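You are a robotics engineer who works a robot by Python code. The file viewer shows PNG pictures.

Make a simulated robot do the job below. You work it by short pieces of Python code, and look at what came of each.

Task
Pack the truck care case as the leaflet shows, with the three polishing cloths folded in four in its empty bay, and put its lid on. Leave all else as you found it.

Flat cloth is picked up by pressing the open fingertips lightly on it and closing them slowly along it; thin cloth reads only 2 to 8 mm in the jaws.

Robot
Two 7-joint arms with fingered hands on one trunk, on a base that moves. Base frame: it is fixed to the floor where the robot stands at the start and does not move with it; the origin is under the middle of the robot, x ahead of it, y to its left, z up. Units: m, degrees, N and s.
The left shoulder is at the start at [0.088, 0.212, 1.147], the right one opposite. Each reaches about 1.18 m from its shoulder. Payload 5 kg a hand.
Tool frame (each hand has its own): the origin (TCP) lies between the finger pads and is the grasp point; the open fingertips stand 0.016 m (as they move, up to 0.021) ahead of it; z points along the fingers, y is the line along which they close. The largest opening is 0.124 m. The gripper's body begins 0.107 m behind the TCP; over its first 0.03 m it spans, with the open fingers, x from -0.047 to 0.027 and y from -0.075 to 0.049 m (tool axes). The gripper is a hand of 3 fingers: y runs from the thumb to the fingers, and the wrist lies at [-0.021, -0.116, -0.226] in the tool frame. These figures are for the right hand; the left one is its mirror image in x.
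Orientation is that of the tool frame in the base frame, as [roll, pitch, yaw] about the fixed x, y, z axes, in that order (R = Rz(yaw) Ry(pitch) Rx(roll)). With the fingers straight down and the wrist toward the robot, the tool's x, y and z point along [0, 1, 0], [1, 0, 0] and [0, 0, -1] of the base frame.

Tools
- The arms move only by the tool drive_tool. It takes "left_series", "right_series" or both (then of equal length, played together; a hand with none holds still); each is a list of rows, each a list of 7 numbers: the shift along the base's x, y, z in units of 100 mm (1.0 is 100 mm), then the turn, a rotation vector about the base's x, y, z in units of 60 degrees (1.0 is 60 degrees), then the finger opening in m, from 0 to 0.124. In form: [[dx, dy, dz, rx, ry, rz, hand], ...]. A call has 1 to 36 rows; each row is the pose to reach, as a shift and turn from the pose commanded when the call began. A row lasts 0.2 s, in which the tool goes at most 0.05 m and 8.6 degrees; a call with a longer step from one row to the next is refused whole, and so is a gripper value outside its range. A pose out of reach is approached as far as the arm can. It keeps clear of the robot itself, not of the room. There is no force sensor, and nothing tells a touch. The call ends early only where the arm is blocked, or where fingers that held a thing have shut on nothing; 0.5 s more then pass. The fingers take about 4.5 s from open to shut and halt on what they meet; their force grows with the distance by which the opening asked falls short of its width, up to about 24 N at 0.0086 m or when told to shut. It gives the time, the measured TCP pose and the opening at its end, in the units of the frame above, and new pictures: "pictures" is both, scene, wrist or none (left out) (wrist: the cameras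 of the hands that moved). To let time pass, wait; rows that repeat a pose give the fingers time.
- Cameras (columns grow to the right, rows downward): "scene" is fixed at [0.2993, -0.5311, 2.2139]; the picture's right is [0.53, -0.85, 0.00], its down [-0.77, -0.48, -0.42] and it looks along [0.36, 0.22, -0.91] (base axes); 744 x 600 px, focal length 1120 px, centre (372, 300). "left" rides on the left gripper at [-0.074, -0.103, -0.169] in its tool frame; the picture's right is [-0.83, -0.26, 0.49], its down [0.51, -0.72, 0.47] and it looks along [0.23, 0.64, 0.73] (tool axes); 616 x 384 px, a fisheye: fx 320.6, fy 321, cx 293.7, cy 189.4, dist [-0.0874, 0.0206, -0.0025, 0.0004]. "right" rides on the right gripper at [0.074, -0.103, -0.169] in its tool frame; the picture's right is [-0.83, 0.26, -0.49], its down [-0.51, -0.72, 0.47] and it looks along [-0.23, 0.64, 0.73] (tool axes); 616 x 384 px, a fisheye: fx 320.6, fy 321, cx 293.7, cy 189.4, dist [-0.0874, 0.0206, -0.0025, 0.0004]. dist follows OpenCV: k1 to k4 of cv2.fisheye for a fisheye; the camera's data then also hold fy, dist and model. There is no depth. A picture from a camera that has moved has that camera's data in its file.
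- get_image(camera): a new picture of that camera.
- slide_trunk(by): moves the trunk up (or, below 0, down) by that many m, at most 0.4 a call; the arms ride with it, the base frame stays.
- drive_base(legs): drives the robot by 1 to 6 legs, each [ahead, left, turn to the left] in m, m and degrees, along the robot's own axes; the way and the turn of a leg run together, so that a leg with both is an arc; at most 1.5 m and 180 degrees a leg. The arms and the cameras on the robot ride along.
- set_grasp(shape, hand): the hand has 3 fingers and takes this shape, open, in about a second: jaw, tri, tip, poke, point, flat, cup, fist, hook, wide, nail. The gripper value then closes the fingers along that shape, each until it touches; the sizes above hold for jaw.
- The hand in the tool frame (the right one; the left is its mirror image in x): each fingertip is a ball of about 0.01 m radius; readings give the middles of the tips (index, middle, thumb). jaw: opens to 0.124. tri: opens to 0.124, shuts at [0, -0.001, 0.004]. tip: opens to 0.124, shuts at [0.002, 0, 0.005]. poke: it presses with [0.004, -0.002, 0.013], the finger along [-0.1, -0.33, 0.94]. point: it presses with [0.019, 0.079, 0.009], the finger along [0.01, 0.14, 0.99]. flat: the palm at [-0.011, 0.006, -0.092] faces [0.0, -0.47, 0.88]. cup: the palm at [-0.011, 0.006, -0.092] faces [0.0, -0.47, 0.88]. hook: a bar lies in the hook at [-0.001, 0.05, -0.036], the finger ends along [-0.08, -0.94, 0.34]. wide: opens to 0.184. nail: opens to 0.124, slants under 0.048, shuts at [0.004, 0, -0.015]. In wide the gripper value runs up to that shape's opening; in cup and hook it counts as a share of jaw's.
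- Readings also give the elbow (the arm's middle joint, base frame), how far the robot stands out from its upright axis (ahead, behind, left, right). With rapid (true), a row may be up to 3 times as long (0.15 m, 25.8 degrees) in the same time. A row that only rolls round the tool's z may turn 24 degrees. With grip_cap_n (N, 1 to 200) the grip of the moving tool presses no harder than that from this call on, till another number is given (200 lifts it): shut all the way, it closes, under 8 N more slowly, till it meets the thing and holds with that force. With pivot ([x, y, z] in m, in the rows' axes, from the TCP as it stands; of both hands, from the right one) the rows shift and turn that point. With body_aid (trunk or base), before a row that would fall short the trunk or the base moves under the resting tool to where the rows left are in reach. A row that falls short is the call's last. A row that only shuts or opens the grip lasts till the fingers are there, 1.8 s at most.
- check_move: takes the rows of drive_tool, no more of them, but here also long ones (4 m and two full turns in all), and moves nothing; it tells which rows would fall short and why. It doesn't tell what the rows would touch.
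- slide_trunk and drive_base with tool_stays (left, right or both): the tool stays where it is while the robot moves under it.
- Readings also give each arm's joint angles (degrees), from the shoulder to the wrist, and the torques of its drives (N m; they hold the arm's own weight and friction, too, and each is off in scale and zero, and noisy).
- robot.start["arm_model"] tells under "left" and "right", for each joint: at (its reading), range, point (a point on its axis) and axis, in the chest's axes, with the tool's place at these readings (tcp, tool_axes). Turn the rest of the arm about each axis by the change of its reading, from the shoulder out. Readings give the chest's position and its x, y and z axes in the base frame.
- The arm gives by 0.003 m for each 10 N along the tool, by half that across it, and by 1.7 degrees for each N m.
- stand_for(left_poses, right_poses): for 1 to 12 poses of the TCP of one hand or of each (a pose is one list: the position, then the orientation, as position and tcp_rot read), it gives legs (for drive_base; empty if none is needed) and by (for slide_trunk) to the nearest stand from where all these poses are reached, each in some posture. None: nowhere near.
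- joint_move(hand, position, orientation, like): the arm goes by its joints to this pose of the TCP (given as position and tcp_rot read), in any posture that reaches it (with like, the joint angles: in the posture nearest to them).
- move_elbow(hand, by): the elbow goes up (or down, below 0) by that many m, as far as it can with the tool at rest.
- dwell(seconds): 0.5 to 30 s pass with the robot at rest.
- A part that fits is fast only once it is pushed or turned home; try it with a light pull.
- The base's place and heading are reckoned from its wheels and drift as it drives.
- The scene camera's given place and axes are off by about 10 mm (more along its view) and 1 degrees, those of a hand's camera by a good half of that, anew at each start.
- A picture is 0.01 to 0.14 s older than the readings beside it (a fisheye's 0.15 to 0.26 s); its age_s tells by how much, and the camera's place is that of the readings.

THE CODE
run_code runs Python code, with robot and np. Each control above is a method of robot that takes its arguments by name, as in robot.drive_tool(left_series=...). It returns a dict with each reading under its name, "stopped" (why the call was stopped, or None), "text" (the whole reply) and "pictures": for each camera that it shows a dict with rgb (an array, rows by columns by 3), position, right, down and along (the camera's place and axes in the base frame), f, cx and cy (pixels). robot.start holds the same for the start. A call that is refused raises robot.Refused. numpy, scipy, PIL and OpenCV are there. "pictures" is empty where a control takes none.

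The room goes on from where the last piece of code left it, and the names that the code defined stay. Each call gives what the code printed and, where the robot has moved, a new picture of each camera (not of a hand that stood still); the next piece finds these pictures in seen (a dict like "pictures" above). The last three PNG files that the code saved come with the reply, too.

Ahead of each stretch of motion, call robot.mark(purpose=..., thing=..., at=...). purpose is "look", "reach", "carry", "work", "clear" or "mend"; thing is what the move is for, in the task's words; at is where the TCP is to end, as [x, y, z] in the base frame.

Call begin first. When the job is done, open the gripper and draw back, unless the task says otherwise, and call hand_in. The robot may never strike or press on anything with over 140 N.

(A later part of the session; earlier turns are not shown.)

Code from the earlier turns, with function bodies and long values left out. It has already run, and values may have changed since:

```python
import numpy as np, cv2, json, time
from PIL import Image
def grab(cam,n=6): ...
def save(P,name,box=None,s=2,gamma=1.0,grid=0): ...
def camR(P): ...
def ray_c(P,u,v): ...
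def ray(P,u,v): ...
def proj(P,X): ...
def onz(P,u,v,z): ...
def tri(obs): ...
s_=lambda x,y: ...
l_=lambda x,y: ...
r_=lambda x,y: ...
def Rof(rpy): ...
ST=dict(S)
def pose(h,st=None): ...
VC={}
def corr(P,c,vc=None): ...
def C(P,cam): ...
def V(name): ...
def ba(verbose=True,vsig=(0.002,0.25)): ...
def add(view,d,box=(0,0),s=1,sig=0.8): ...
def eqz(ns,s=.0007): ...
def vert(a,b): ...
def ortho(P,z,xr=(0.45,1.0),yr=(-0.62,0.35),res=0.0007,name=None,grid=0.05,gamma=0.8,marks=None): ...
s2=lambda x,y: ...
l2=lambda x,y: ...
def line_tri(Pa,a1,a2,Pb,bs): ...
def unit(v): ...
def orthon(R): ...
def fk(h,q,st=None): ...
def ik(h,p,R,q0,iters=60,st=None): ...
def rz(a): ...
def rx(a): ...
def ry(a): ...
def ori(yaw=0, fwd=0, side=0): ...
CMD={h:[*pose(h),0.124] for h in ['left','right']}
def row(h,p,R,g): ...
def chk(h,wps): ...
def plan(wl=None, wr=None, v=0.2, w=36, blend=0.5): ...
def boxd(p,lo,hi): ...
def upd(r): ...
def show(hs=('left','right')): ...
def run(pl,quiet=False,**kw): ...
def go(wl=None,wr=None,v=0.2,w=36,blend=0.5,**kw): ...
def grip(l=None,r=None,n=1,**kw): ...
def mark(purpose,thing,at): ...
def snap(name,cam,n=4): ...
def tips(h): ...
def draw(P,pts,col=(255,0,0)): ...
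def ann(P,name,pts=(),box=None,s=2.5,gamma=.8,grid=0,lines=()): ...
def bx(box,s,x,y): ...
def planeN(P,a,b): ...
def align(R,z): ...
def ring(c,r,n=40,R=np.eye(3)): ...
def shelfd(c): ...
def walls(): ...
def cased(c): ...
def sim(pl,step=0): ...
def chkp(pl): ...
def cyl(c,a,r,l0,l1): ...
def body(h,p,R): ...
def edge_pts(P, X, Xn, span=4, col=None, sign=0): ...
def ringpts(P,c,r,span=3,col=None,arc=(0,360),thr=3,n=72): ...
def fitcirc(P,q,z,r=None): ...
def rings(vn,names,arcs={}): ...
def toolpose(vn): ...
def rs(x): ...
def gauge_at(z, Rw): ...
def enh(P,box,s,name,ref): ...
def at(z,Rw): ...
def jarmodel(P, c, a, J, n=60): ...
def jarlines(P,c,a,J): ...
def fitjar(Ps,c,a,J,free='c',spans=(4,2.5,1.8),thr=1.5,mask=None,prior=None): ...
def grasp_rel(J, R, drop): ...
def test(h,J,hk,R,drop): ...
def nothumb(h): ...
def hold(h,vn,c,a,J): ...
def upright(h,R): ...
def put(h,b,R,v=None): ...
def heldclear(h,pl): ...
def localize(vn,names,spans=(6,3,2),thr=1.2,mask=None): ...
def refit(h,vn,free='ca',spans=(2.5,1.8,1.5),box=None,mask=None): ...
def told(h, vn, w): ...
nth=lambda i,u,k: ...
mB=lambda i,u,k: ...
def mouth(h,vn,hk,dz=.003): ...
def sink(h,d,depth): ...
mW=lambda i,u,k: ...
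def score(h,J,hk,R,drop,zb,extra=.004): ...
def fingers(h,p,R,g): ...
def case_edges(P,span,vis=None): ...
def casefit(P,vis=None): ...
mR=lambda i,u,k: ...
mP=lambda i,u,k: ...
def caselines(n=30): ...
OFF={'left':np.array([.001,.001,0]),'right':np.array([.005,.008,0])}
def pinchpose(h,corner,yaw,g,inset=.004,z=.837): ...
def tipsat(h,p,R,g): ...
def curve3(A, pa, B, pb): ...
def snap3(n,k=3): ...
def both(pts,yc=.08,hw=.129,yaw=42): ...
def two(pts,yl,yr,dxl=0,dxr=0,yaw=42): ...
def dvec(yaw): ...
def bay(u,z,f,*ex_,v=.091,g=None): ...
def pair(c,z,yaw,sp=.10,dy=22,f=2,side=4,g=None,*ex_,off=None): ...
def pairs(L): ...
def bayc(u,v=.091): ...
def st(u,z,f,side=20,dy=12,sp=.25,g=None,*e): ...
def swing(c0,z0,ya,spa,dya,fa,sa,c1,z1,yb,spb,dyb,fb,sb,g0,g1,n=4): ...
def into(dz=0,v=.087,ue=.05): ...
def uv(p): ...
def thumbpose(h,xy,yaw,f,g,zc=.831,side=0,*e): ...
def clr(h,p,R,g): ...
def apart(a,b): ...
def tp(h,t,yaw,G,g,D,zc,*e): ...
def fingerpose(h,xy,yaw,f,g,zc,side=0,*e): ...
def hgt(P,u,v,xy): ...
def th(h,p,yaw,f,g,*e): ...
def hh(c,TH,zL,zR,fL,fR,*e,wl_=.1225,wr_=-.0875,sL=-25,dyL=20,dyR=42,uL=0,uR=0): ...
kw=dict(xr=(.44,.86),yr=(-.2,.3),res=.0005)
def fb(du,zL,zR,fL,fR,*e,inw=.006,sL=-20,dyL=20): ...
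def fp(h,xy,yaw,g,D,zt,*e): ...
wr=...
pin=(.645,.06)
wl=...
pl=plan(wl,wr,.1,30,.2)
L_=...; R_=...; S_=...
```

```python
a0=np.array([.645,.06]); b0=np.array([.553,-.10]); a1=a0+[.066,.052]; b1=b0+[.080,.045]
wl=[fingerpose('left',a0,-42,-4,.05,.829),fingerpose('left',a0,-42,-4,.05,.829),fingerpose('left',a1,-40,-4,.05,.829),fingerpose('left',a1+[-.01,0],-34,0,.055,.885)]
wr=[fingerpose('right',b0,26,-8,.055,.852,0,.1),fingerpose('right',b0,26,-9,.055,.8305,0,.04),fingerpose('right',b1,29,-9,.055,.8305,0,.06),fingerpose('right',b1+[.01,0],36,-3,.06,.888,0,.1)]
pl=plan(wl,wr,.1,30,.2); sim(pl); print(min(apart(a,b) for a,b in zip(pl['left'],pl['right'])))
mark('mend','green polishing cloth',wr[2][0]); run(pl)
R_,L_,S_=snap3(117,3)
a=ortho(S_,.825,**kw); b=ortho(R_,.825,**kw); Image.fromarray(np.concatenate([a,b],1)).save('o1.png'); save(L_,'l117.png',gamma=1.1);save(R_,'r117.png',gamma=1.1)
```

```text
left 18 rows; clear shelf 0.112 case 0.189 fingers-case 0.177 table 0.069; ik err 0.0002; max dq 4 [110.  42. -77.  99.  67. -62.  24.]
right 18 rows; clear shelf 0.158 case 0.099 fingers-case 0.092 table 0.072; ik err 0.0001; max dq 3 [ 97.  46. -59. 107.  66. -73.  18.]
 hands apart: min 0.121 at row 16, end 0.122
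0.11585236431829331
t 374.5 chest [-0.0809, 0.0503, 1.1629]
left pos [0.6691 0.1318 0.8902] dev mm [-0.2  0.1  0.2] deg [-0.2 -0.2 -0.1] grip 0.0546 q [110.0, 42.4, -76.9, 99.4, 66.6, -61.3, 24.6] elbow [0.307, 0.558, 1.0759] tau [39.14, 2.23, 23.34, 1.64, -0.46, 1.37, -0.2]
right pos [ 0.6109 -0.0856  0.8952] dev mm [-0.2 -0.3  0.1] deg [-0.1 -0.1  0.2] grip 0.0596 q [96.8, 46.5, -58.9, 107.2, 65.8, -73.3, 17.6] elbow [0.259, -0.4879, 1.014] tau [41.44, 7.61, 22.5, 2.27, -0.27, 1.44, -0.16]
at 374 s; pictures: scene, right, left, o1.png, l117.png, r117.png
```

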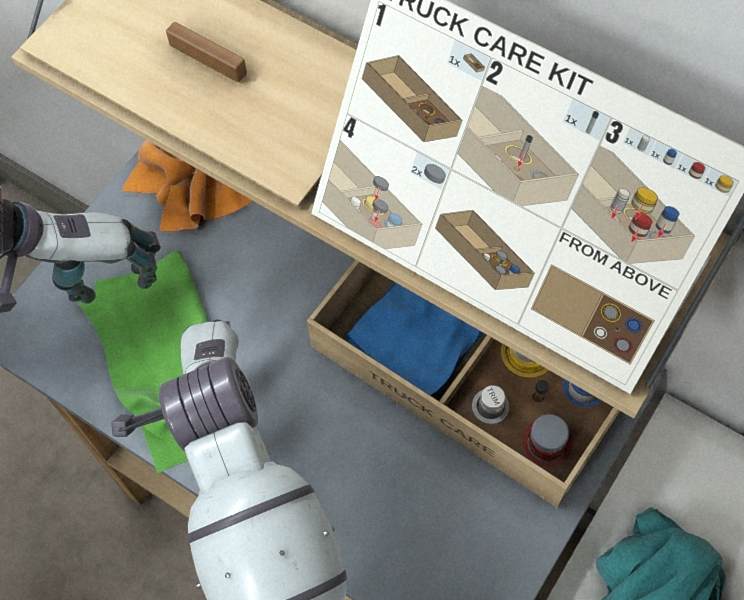

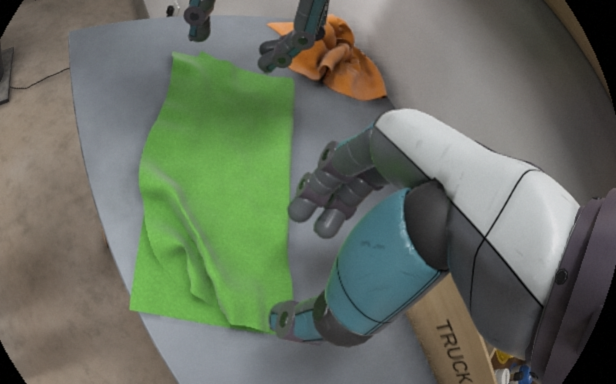

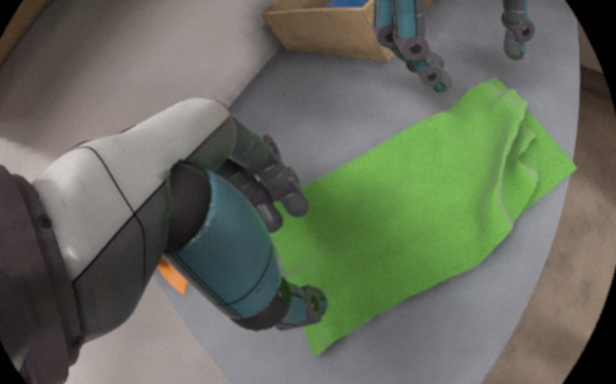

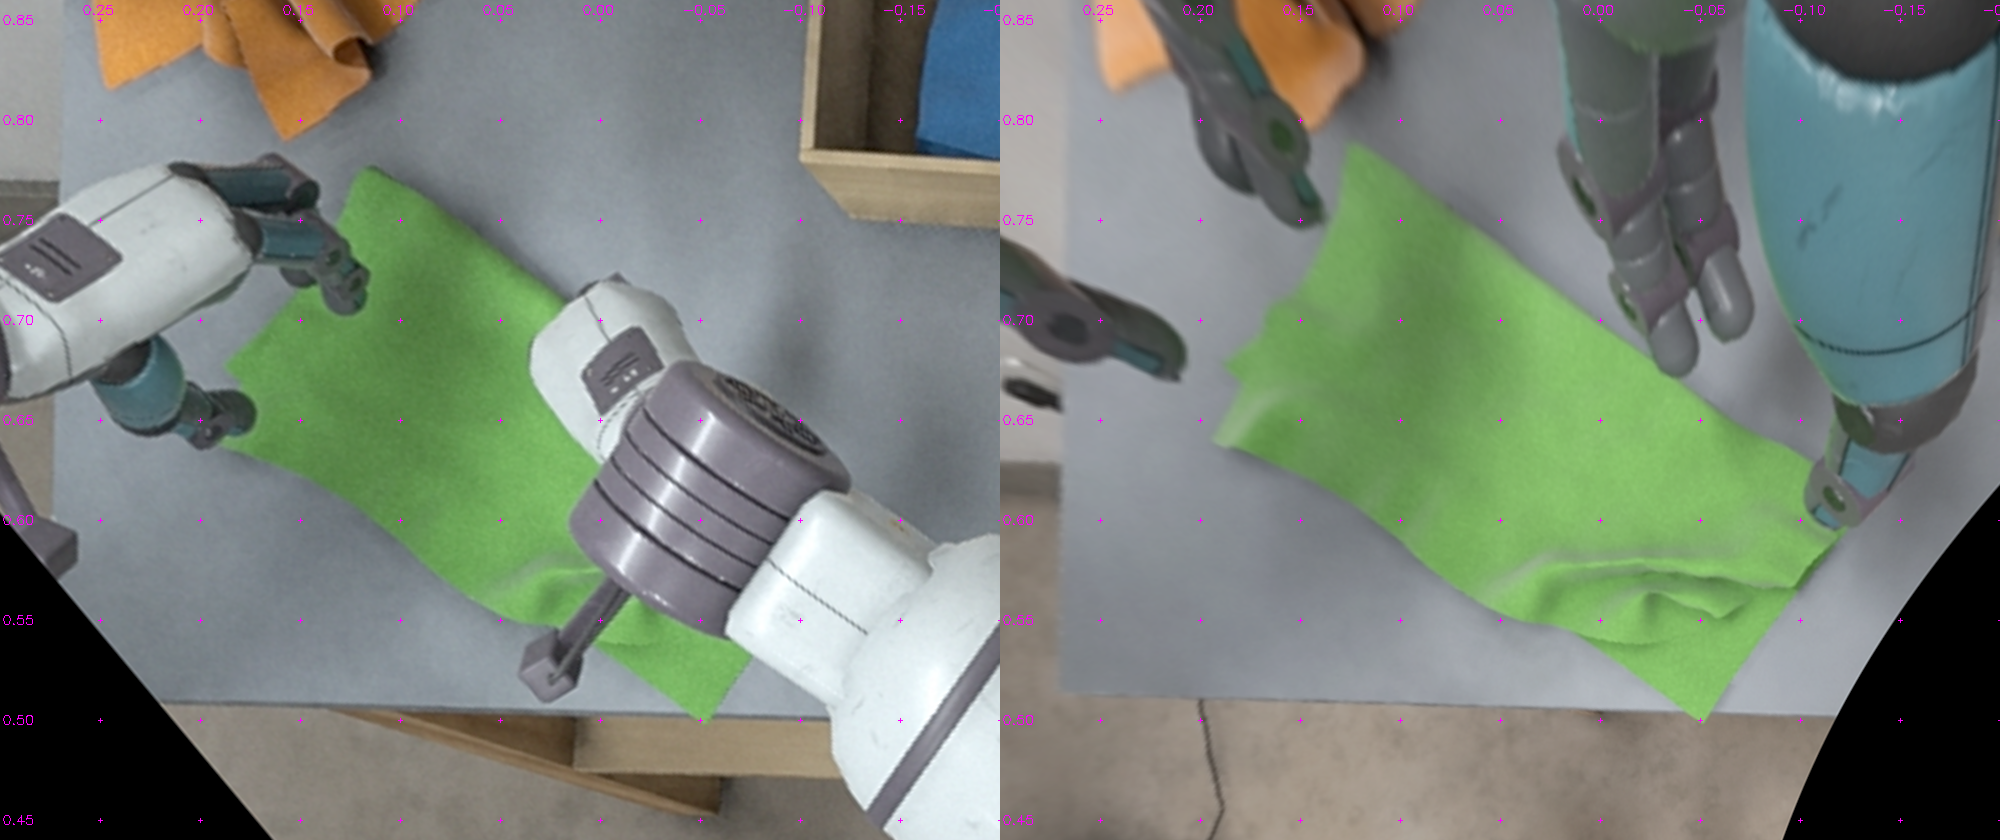

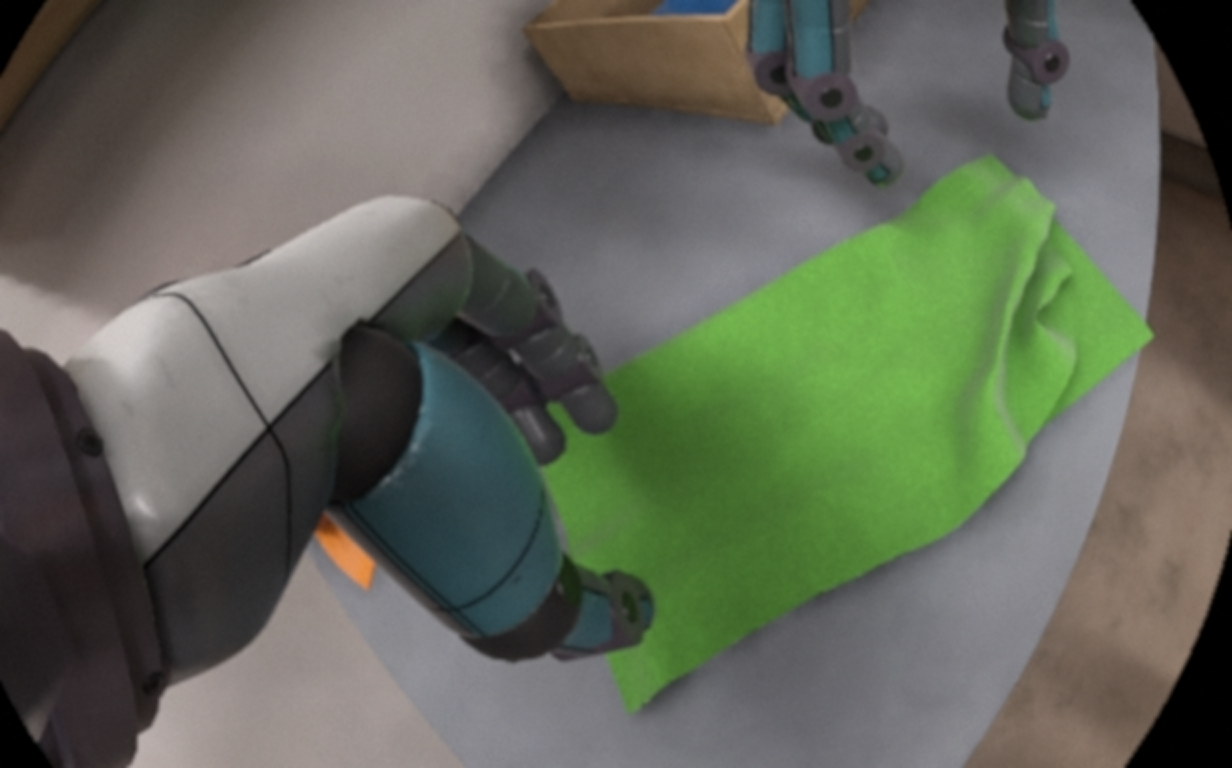

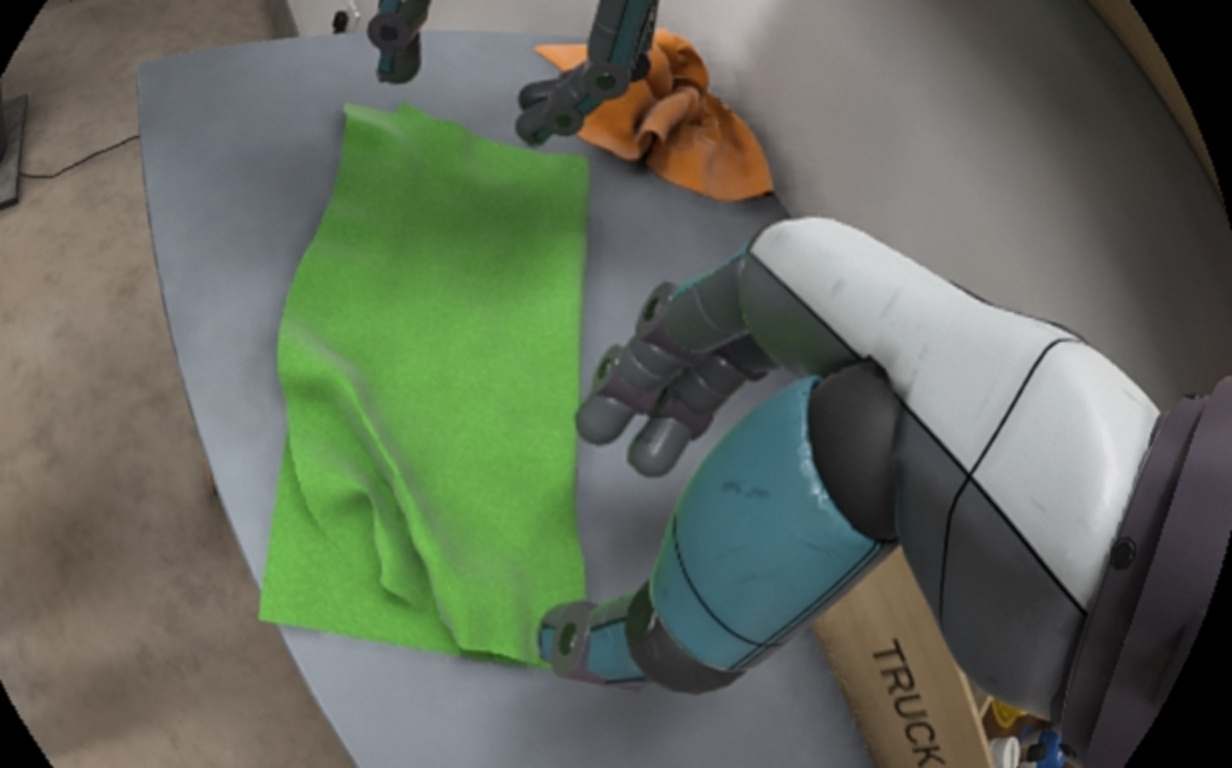

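```python
snap('r117b','right',10); VC['r117b']=VC['r117']; snap('l117b','left',10); VC['l117b']=VC['l117']
def enh(P,box,s,name):
    x0,y0,x1,y1=box; g=P['rgb'][y0:y1,x0:x1].astype(float)[...,1]; g=cv2.resize(g,None,fx=s,fy=s,interpolation=cv2.INTER_CUBIC)
    lo,hi=np.percentile(g,[1,99]); Image.fromarray(np.clip((g-lo)/(hi-lo)*255,0,255).astype(np.uint8)).save(name)
enh(V('r117b'),(125,200,255,335),8,'a.png'); enh(V('l117b'),(480,80,585,235),7,'b.png'); enh(V('r117b'),(160,35,260,100),10,'c.png')
```

```text
at 374 s; pictures: a.png, b.png, c.png
```

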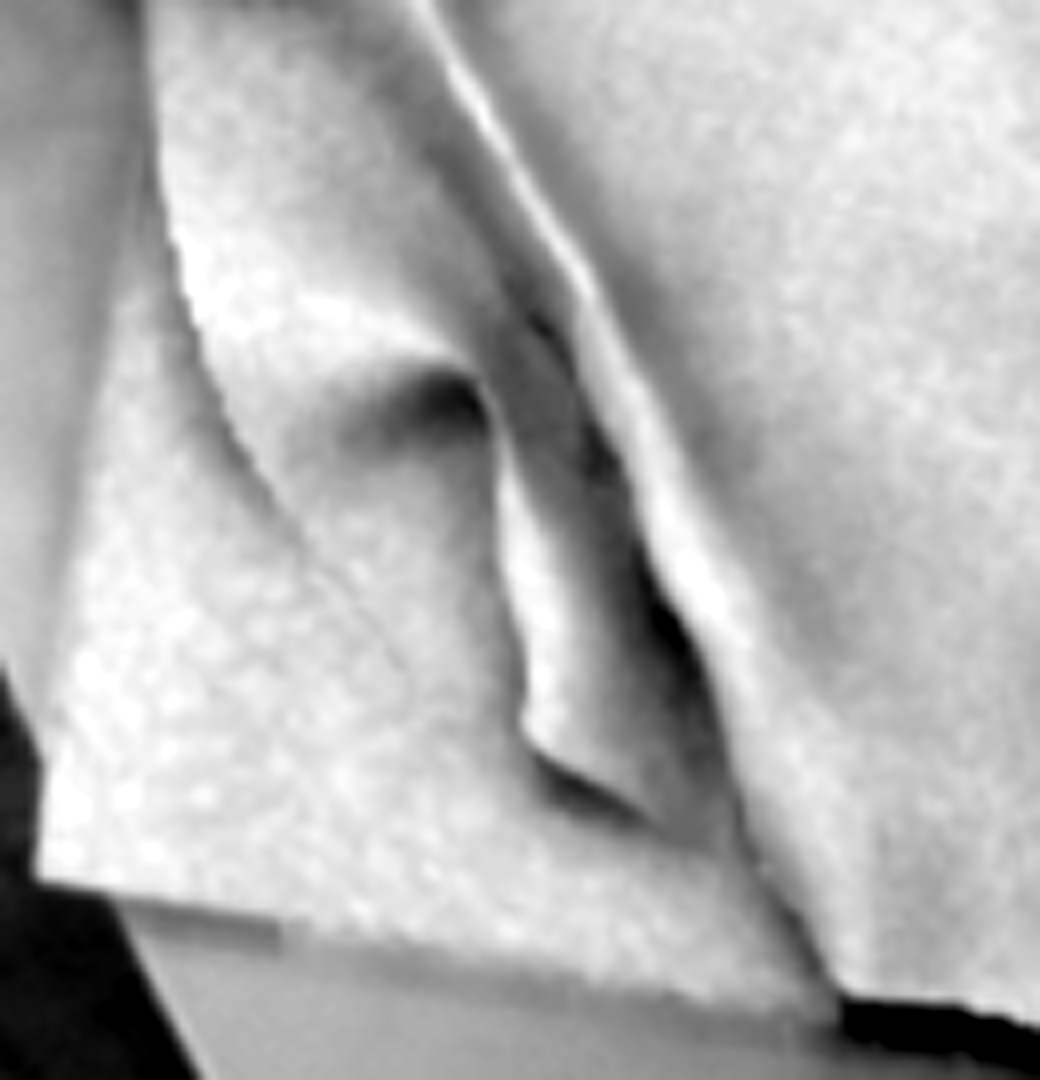

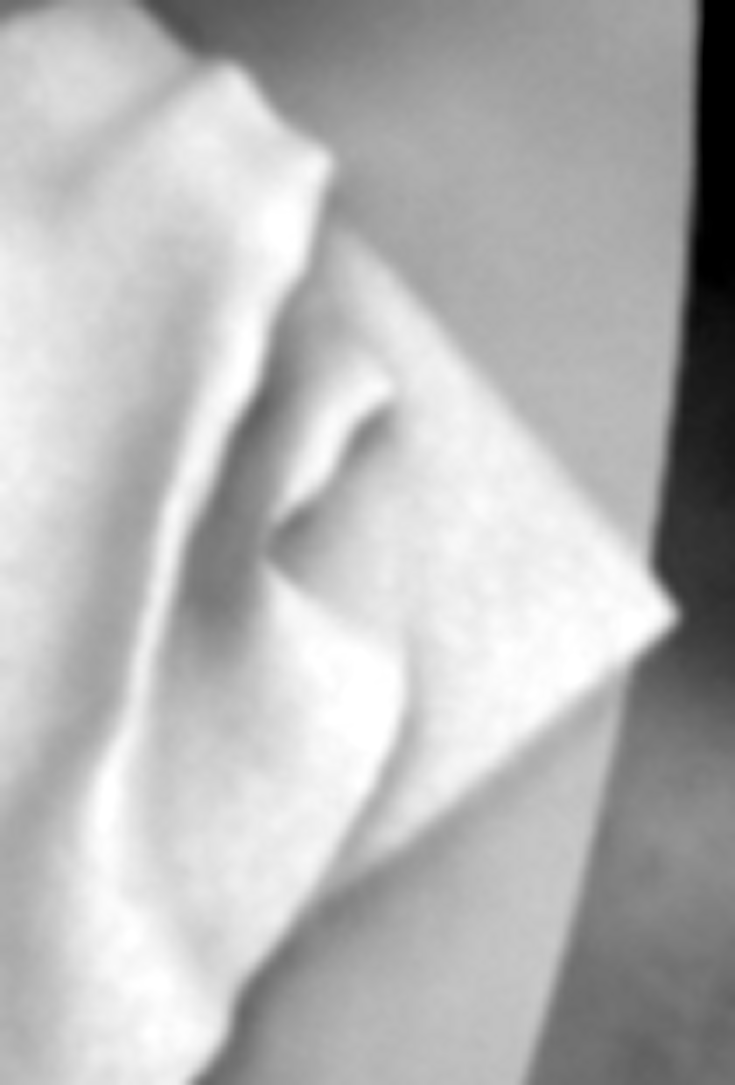

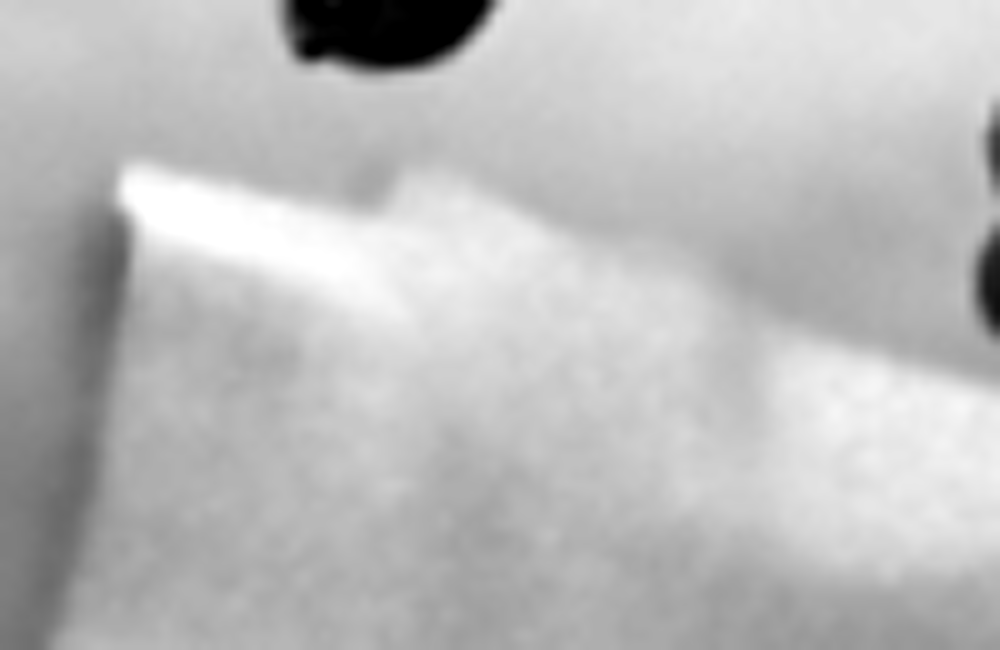

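```python
kz=dict(xr=(.48,.66),yr=(-.14,.09),res=.00025)
a=ortho(V('r117b'),.829,gamma=1.4,**kz); b=ortho(V('l117b'),.829,gamma=1.2,**kz); Image.fromarray(np.concatenate([a,b],1)).save('o1.png')
tP=np.array([.521,-.058]); tq=np.array([.554,.016])
wr=[thumbpose('right',(.55,-.085),62,20,.03,.875),thumbpose('right',tP,78,30,.012,.85),thumbpose('right',tP,78,30,.012,.8315,0,.04)]
wl=[tp('left',tq+[.035,.045],-22,.04,.044,.001,.875),tp('left',tq,-12,.04,.04,-.001,.855),tp('left',tq,-12,.04,.04,-.001,.8362,.04)]
pl=plan(wl,wr,.12,32,.3); sim(pl,4); print(min(apart(a,b) for a,b in zip(pl['left'],pl['right'])))
```

```text
left 0 [0.666 0.127 0.889] [110.  42. -77. 100.  66. -62.  26.] elbow [0.31 0.56 1.08] wrist [0.581 0.208 1.115] shelf 0.130 case 0.232 fing 0.209
left 4 [0.63  0.071 0.883] [109.  39. -78. 107.  54. -68.  45.] elbow [0.32 0.53 1.07] wrist [0.53  0.142 1.106] shelf 0.179 case 0.195 fing 0.171
left 8 [0.59  0.018 0.864] [108.  32. -80. 111.  46. -79.  64.] elbow [0.35 0.49 1.05] wrist [0.482 0.068 1.088] shelf 0.229 case 0.171 fing 0.152
left 12 [0.583 0.009 0.84 ] [106.  31. -81. 111.  43. -80.  68.] elbow [0.35 0.48 1.04] wrist [0.474 0.054 1.066] shelf 0.243 case 0.166 fing 0.151
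left 13 rows; clear shelf 0.130 case 0.166 fingers-case 0.151 table 0.075; ik err 0.0001; max dq 5 [106.  31. -81. 111.  43. -80.  68.]
right 0 [ 0.608 -0.085  0.895] [ 96.  47. -58. 108.  66. -72.  16.] elbow [ 0.25 -0.49  1.01] wrist [ 0.535 -0.169  1.123] shelf 0.163 case 0.117 fing 0.097
right 4 [ 0.574 -0.076  0.89 ] [ 87.  54. -53. 112.  80. -52.  -6.] elbow [ 0.19 -0.53  0.99] wrist [ 0.499 -0.226  1.08 ] shelf 0.208 case 0.158 fing 0.145
right 8 [ 0.532 -0.058  0.868] [ 76.  55. -47. 110. 108. -46. -45.] elbow [ 0.16 -0.54  0.95] wrist [ 0.497 -0.263  1.013] shelf 0.236 case 0.194 fing 0.198
right 12 [ 0.523 -0.053  0.843] [ 73.  54. -46. 108. 112. -47. -53.] elbow [ 0.15 -0.53  0.93] wrist [ 0.5   -0.266  0.981] shelf 0.252 case 0.192 fing 0.208
right 13 rows; clear shelf 0.163 case 0.117 fingers-case 0.097 table 0.056; ik err 0.0002; max dq 10 [ 73.  54. -46. 108. 112. -47. -53.]
 hands apart: min 0.028 at row 12, end 0.028
0.022698164598984216
at 374 s; pictures: o1.png
```

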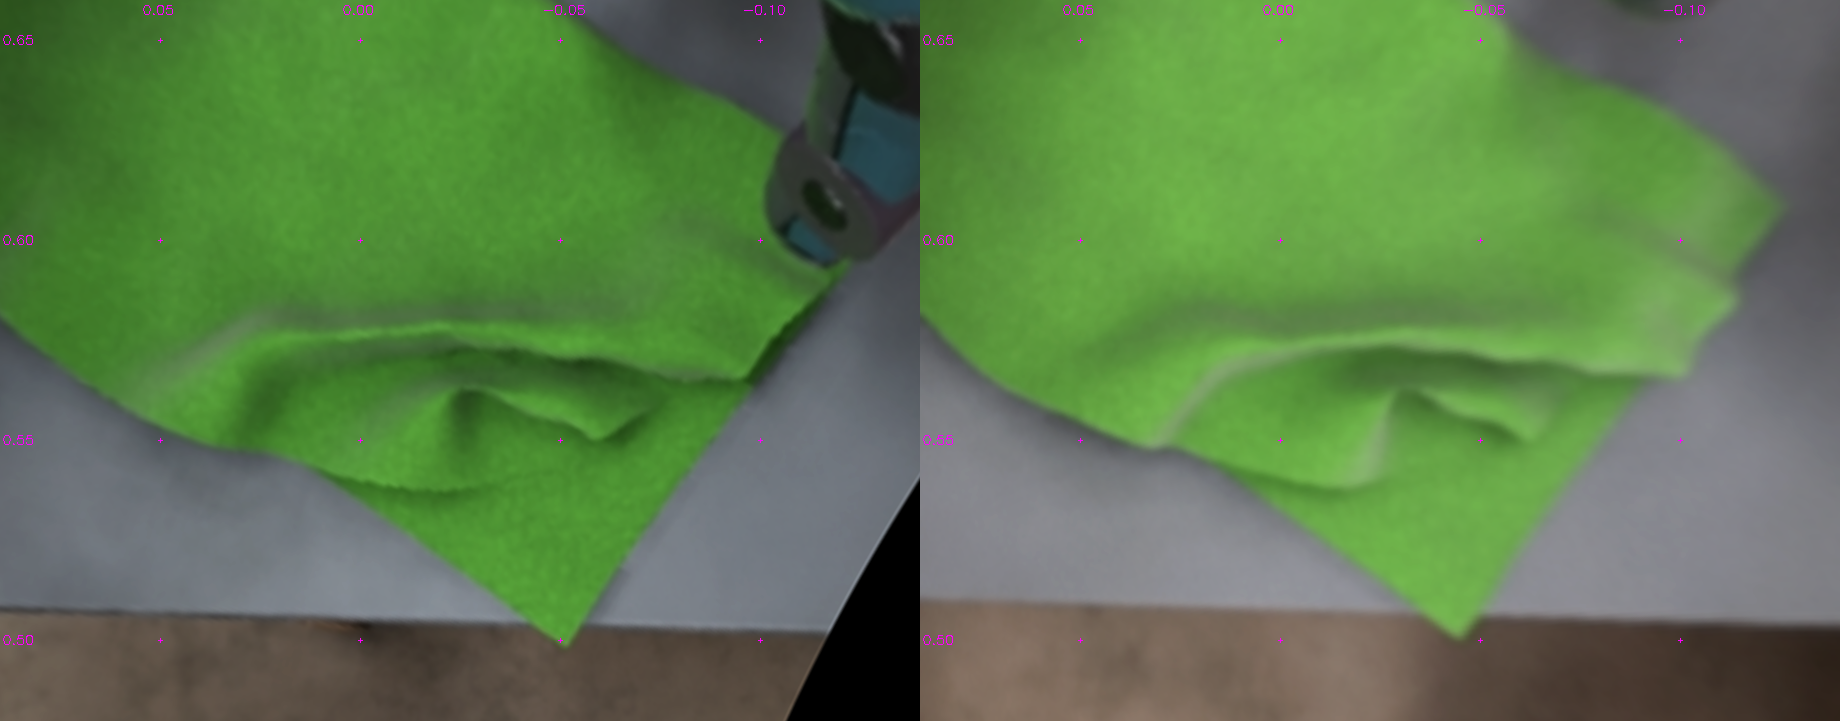

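```python
tq=np.array([.553,.012])
wl=[tp('left',tq+[.035,.045],-22,.04,.044,.001,.875),tp('left',tq,-10,.04,.04,-.001,.855),tp('left',tq,-10,.04,.04,-.001,.8362,.04),tp('left',tq,-10,.04,.008,-.001,.8355,.04,1.7),thumbpose('left',tq+dvec(-10)[:2]*.02,-10,0,0,.8355,0,.04,.8)]
wr2=wr+[wr[-1],wr[-1]]
pl=plan(wl,wr2,.12,32,.3); print(min(apart(a,b) for a,b in zip(pl['left'],pl['right'])))
mark('mend','green polishing cloth',wl[-1][0]); run(pl,grip_cap_n=15)
R_,L_,S_=snap3(118,4)
print(ST['left_fingertips']); print(tips('left')+OFF['left'],tips('right')+OFF['right'])
save(L_,'l118.png',gamma=1.0);save(R_,'r118.png',gamma=1.0)
```

```text
0.018406956349141024
t 382.2 chest [-0.0813, 0.0505, 1.1632]
left pos [0.5814 0.006  0.8399] dev mm [-0.6  0.3  0.4] deg [-0.1 -0.3 -0.2] grip 0.0 q [105.8, 30.4, -81.0, 110.8, 41.7, -81.5, 69.5] elbow [0.3501, 0.473, 1.0319] tau [36.7, 0.65, 21.52, 3.55, -1.35, 0.71, -0.28]
right pos [ 0.5235 -0.0533  0.8461] dev mm [ 0.2 -0.   2.9] deg [-0.1 -0.2  0.1] grip 0.0129 q [72.4, 53.4, -45.3, 108.2, 111.8, -48.0, -53.0] elbow [0.1491, -0.531, 0.9328] tau [30.02, 18.35, 17.18, 4.24, 0.29, 0.48, -0.35]
[[-0.0132, 0.0044, 0.0049], [0.0131, 0.0057, 0.0049], [-0.0004, -0.01, 0.0046]]
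[[ 0.5844 -0.0068  0.835 ]
 [ 0.5904  0.0189  0.835 ]
 [ 0.5725  0.0084  0.8352]] [[ 0.5146 -0.028   0.849 ]
 [ 0.5386 -0.0334  0.8508]
 [ 0.521  -0.0589  0.8347]]
at 382 s; pictures: scene, right, left, l118.png, r118.png
```

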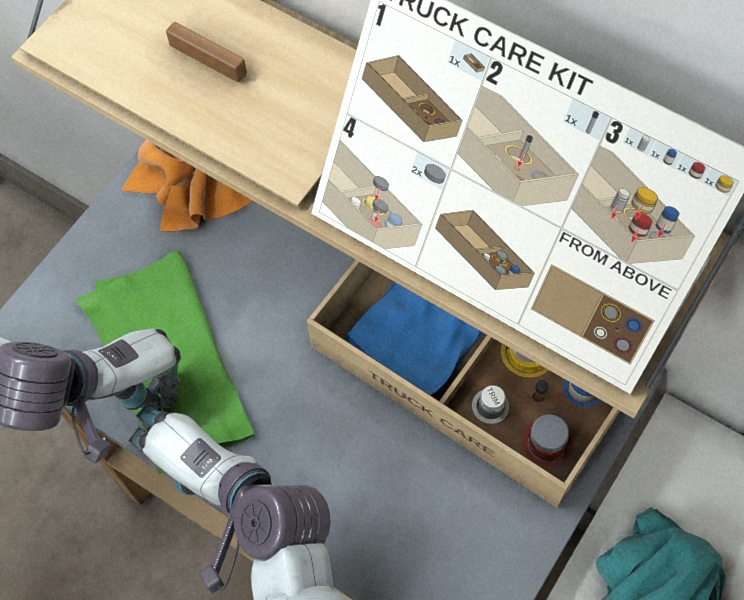

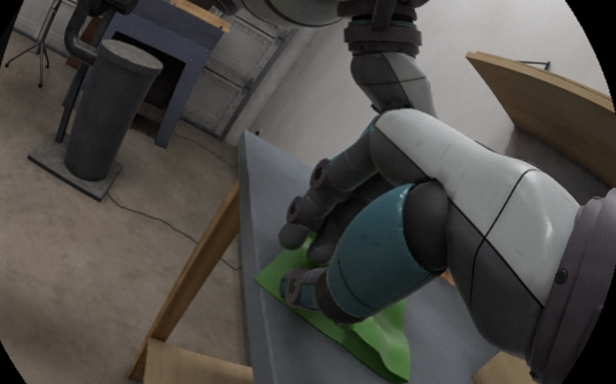

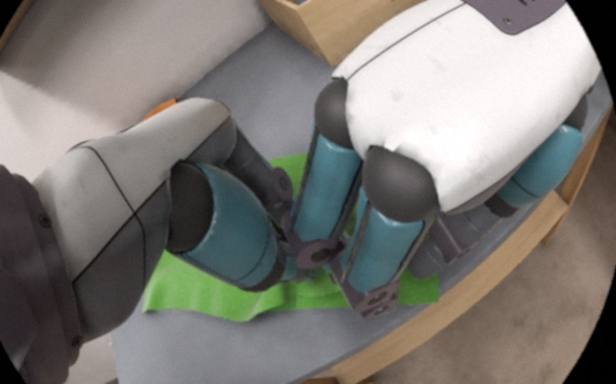

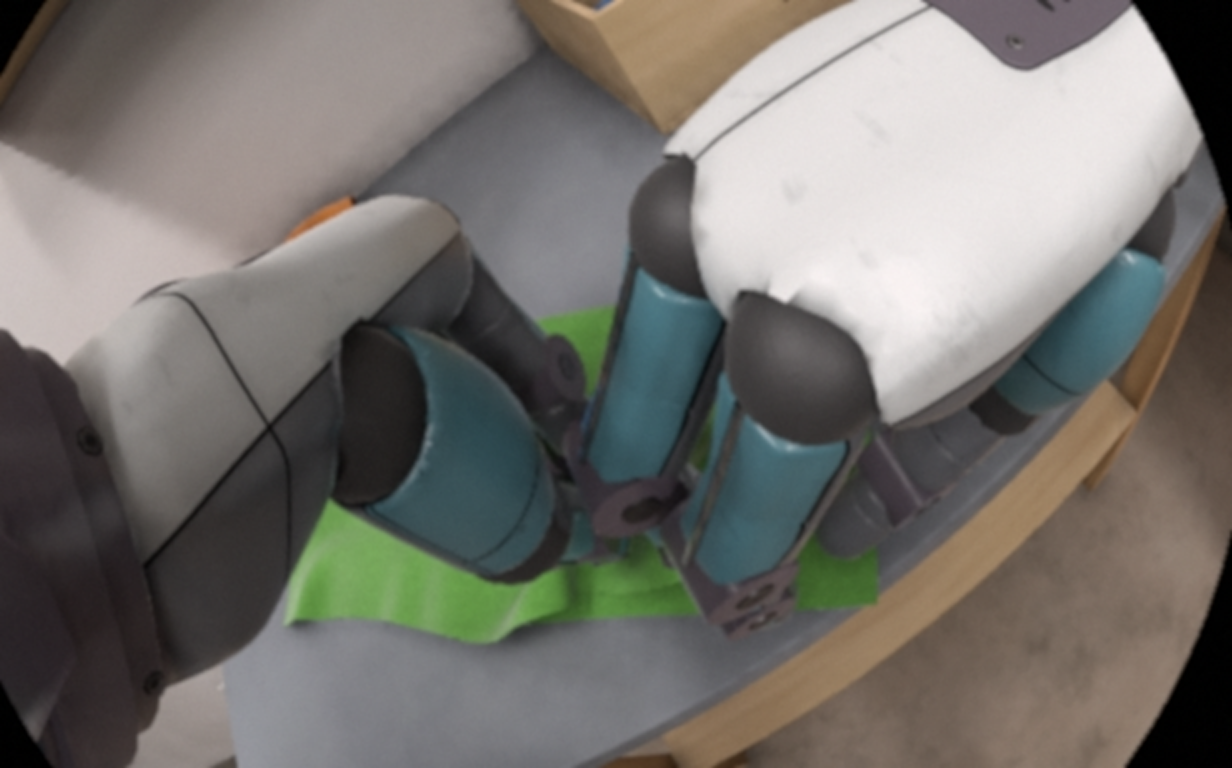

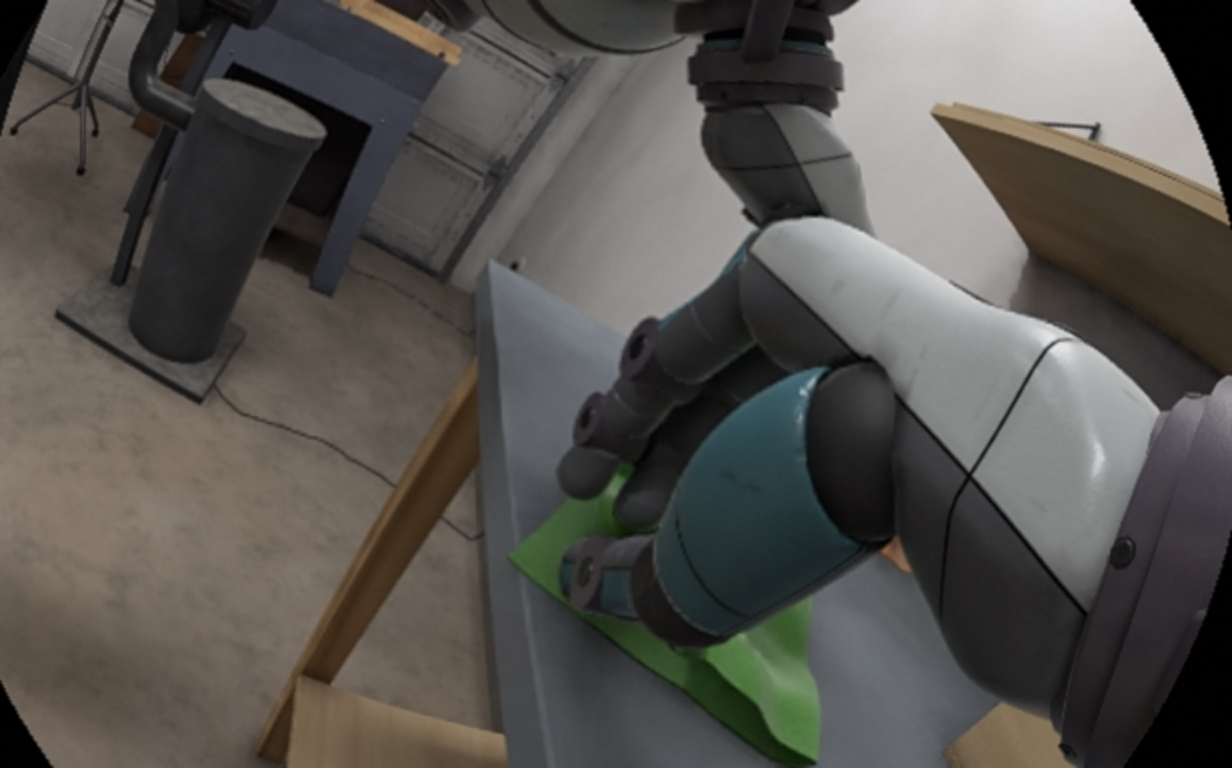

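```python
p=CMD['left'][0].copy()
wl=[(p+[.002,.002,.012],ori(-10,0),0,.03),(p+[.012,.012,.035],ori(-12,0),0,.04)]
try: run(plan(wl,None,.05,24,.2),grip_cap_n=15)
except RuntimeError as e: print(e)
R_,L_,S_=snap3(119,4)
print(ST['left_fingertips'])
save(L_,'l119.png',gamma=1.0);save(S_,'s119.png',(40,220,300,500),4)
```

```text
t 384.1 chest [-0.0814, 0.0506, 1.1642]
left pos [0.5941 0.0177 0.8746] dev mm [ 0.1 -0.   0.1] deg [-0.1 -0.1  0. ] grip 0.0 q [108.4, 31.7, -79.5, 110.1, 45.9, -80.6, 65.6] elbow [0.3509, 0.4829, 1.054] tau [37.27, 1.36, 22.58, 3.17, -1.29, 0.8, -0.31]
[[-0.0132, 0.0044, 0.0049], [0.0131, 0.0057, 0.0049], [-0.0004, -0.01, 0.0046]]
at 384 s; pictures: scene, left, l119.png, s119.png
```

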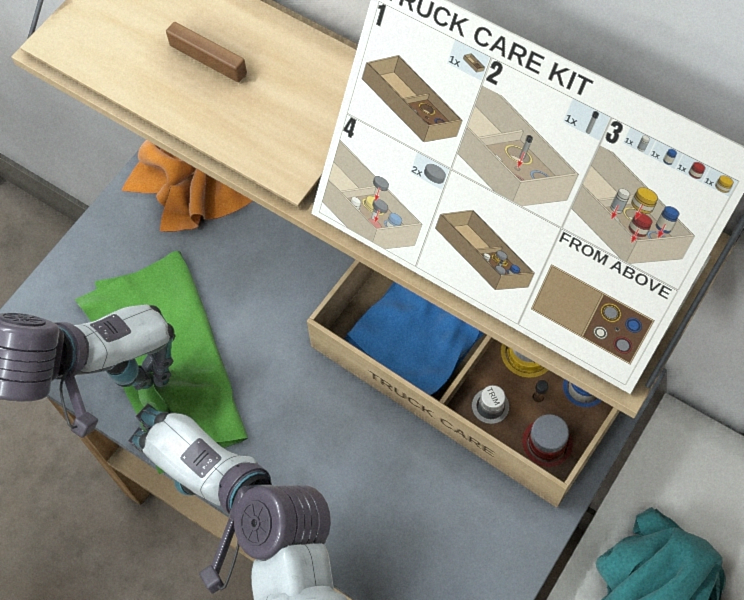

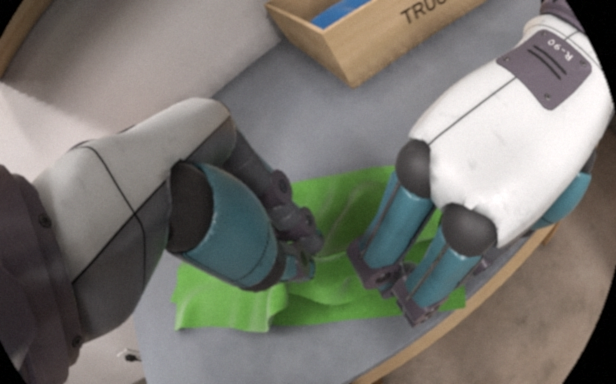

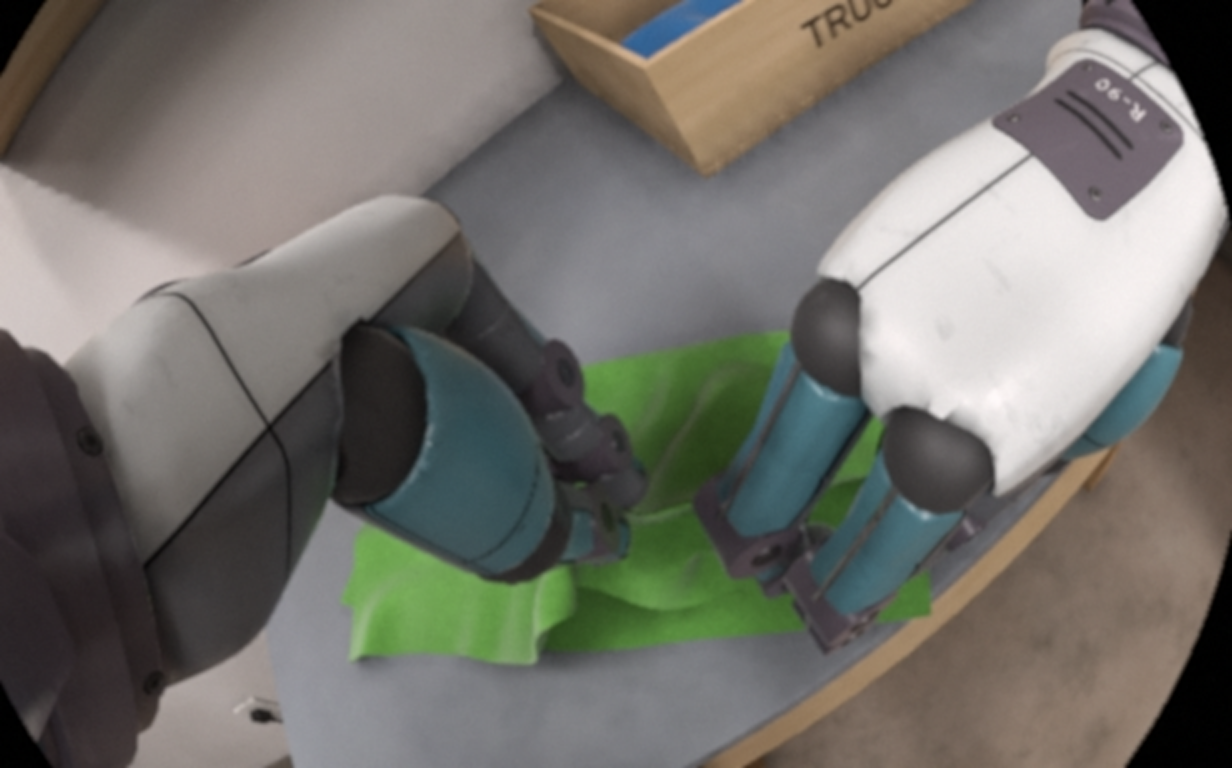

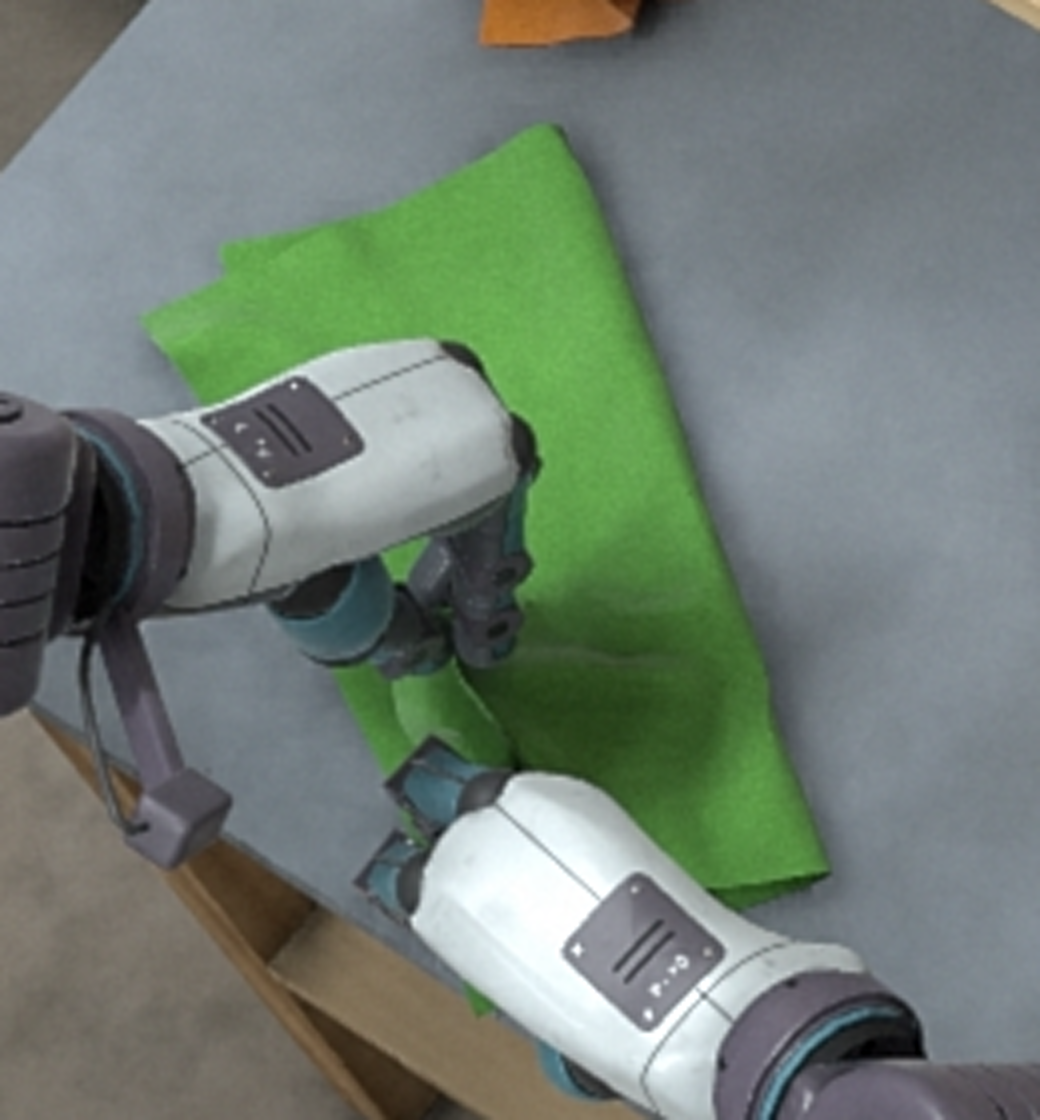

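```python
wl=[(np.array([.614,.034,.893]),ori(-14,0),0,.04)]
try: run(plan(wl,None,.05,24,.2),grip_cap_n=15)
except RuntimeError as e: print(e)
R_,L_,S_=snap3(120,4)
print(ST['left_fingertips'])
save(L_,'l120.png',gamma=1.0);save(S_,'s120.png',(40,220,300,500),4);save(R_,'r120.png',(230,200,450,384),5,gamma=.7)
```

```text
t 385.6 chest [-0.0813, 0.0506, 1.1641]
left pos [0.6137 0.0343 0.8933] dev mm [-0.3  0.3  0.3] deg [-0.  -0.1  0.2] grip 0.0 q [109.5, 33.1, -78.0, 108.2, 48.8, -78.8, 60.7] elbow [0.3471, 0.4929, 1.064] tau [38.54, 2.54, 21.34, 1.67, -1.16, 1.01, -0.31]
[[-0.0132, 0.0044, 0.0049], [0.0131, 0.0057, 0.0049], [-0.0004, -0.01, 0.0046]]
at 386 s; pictures: scene, left, l120.png, s120.png, r120.png
```

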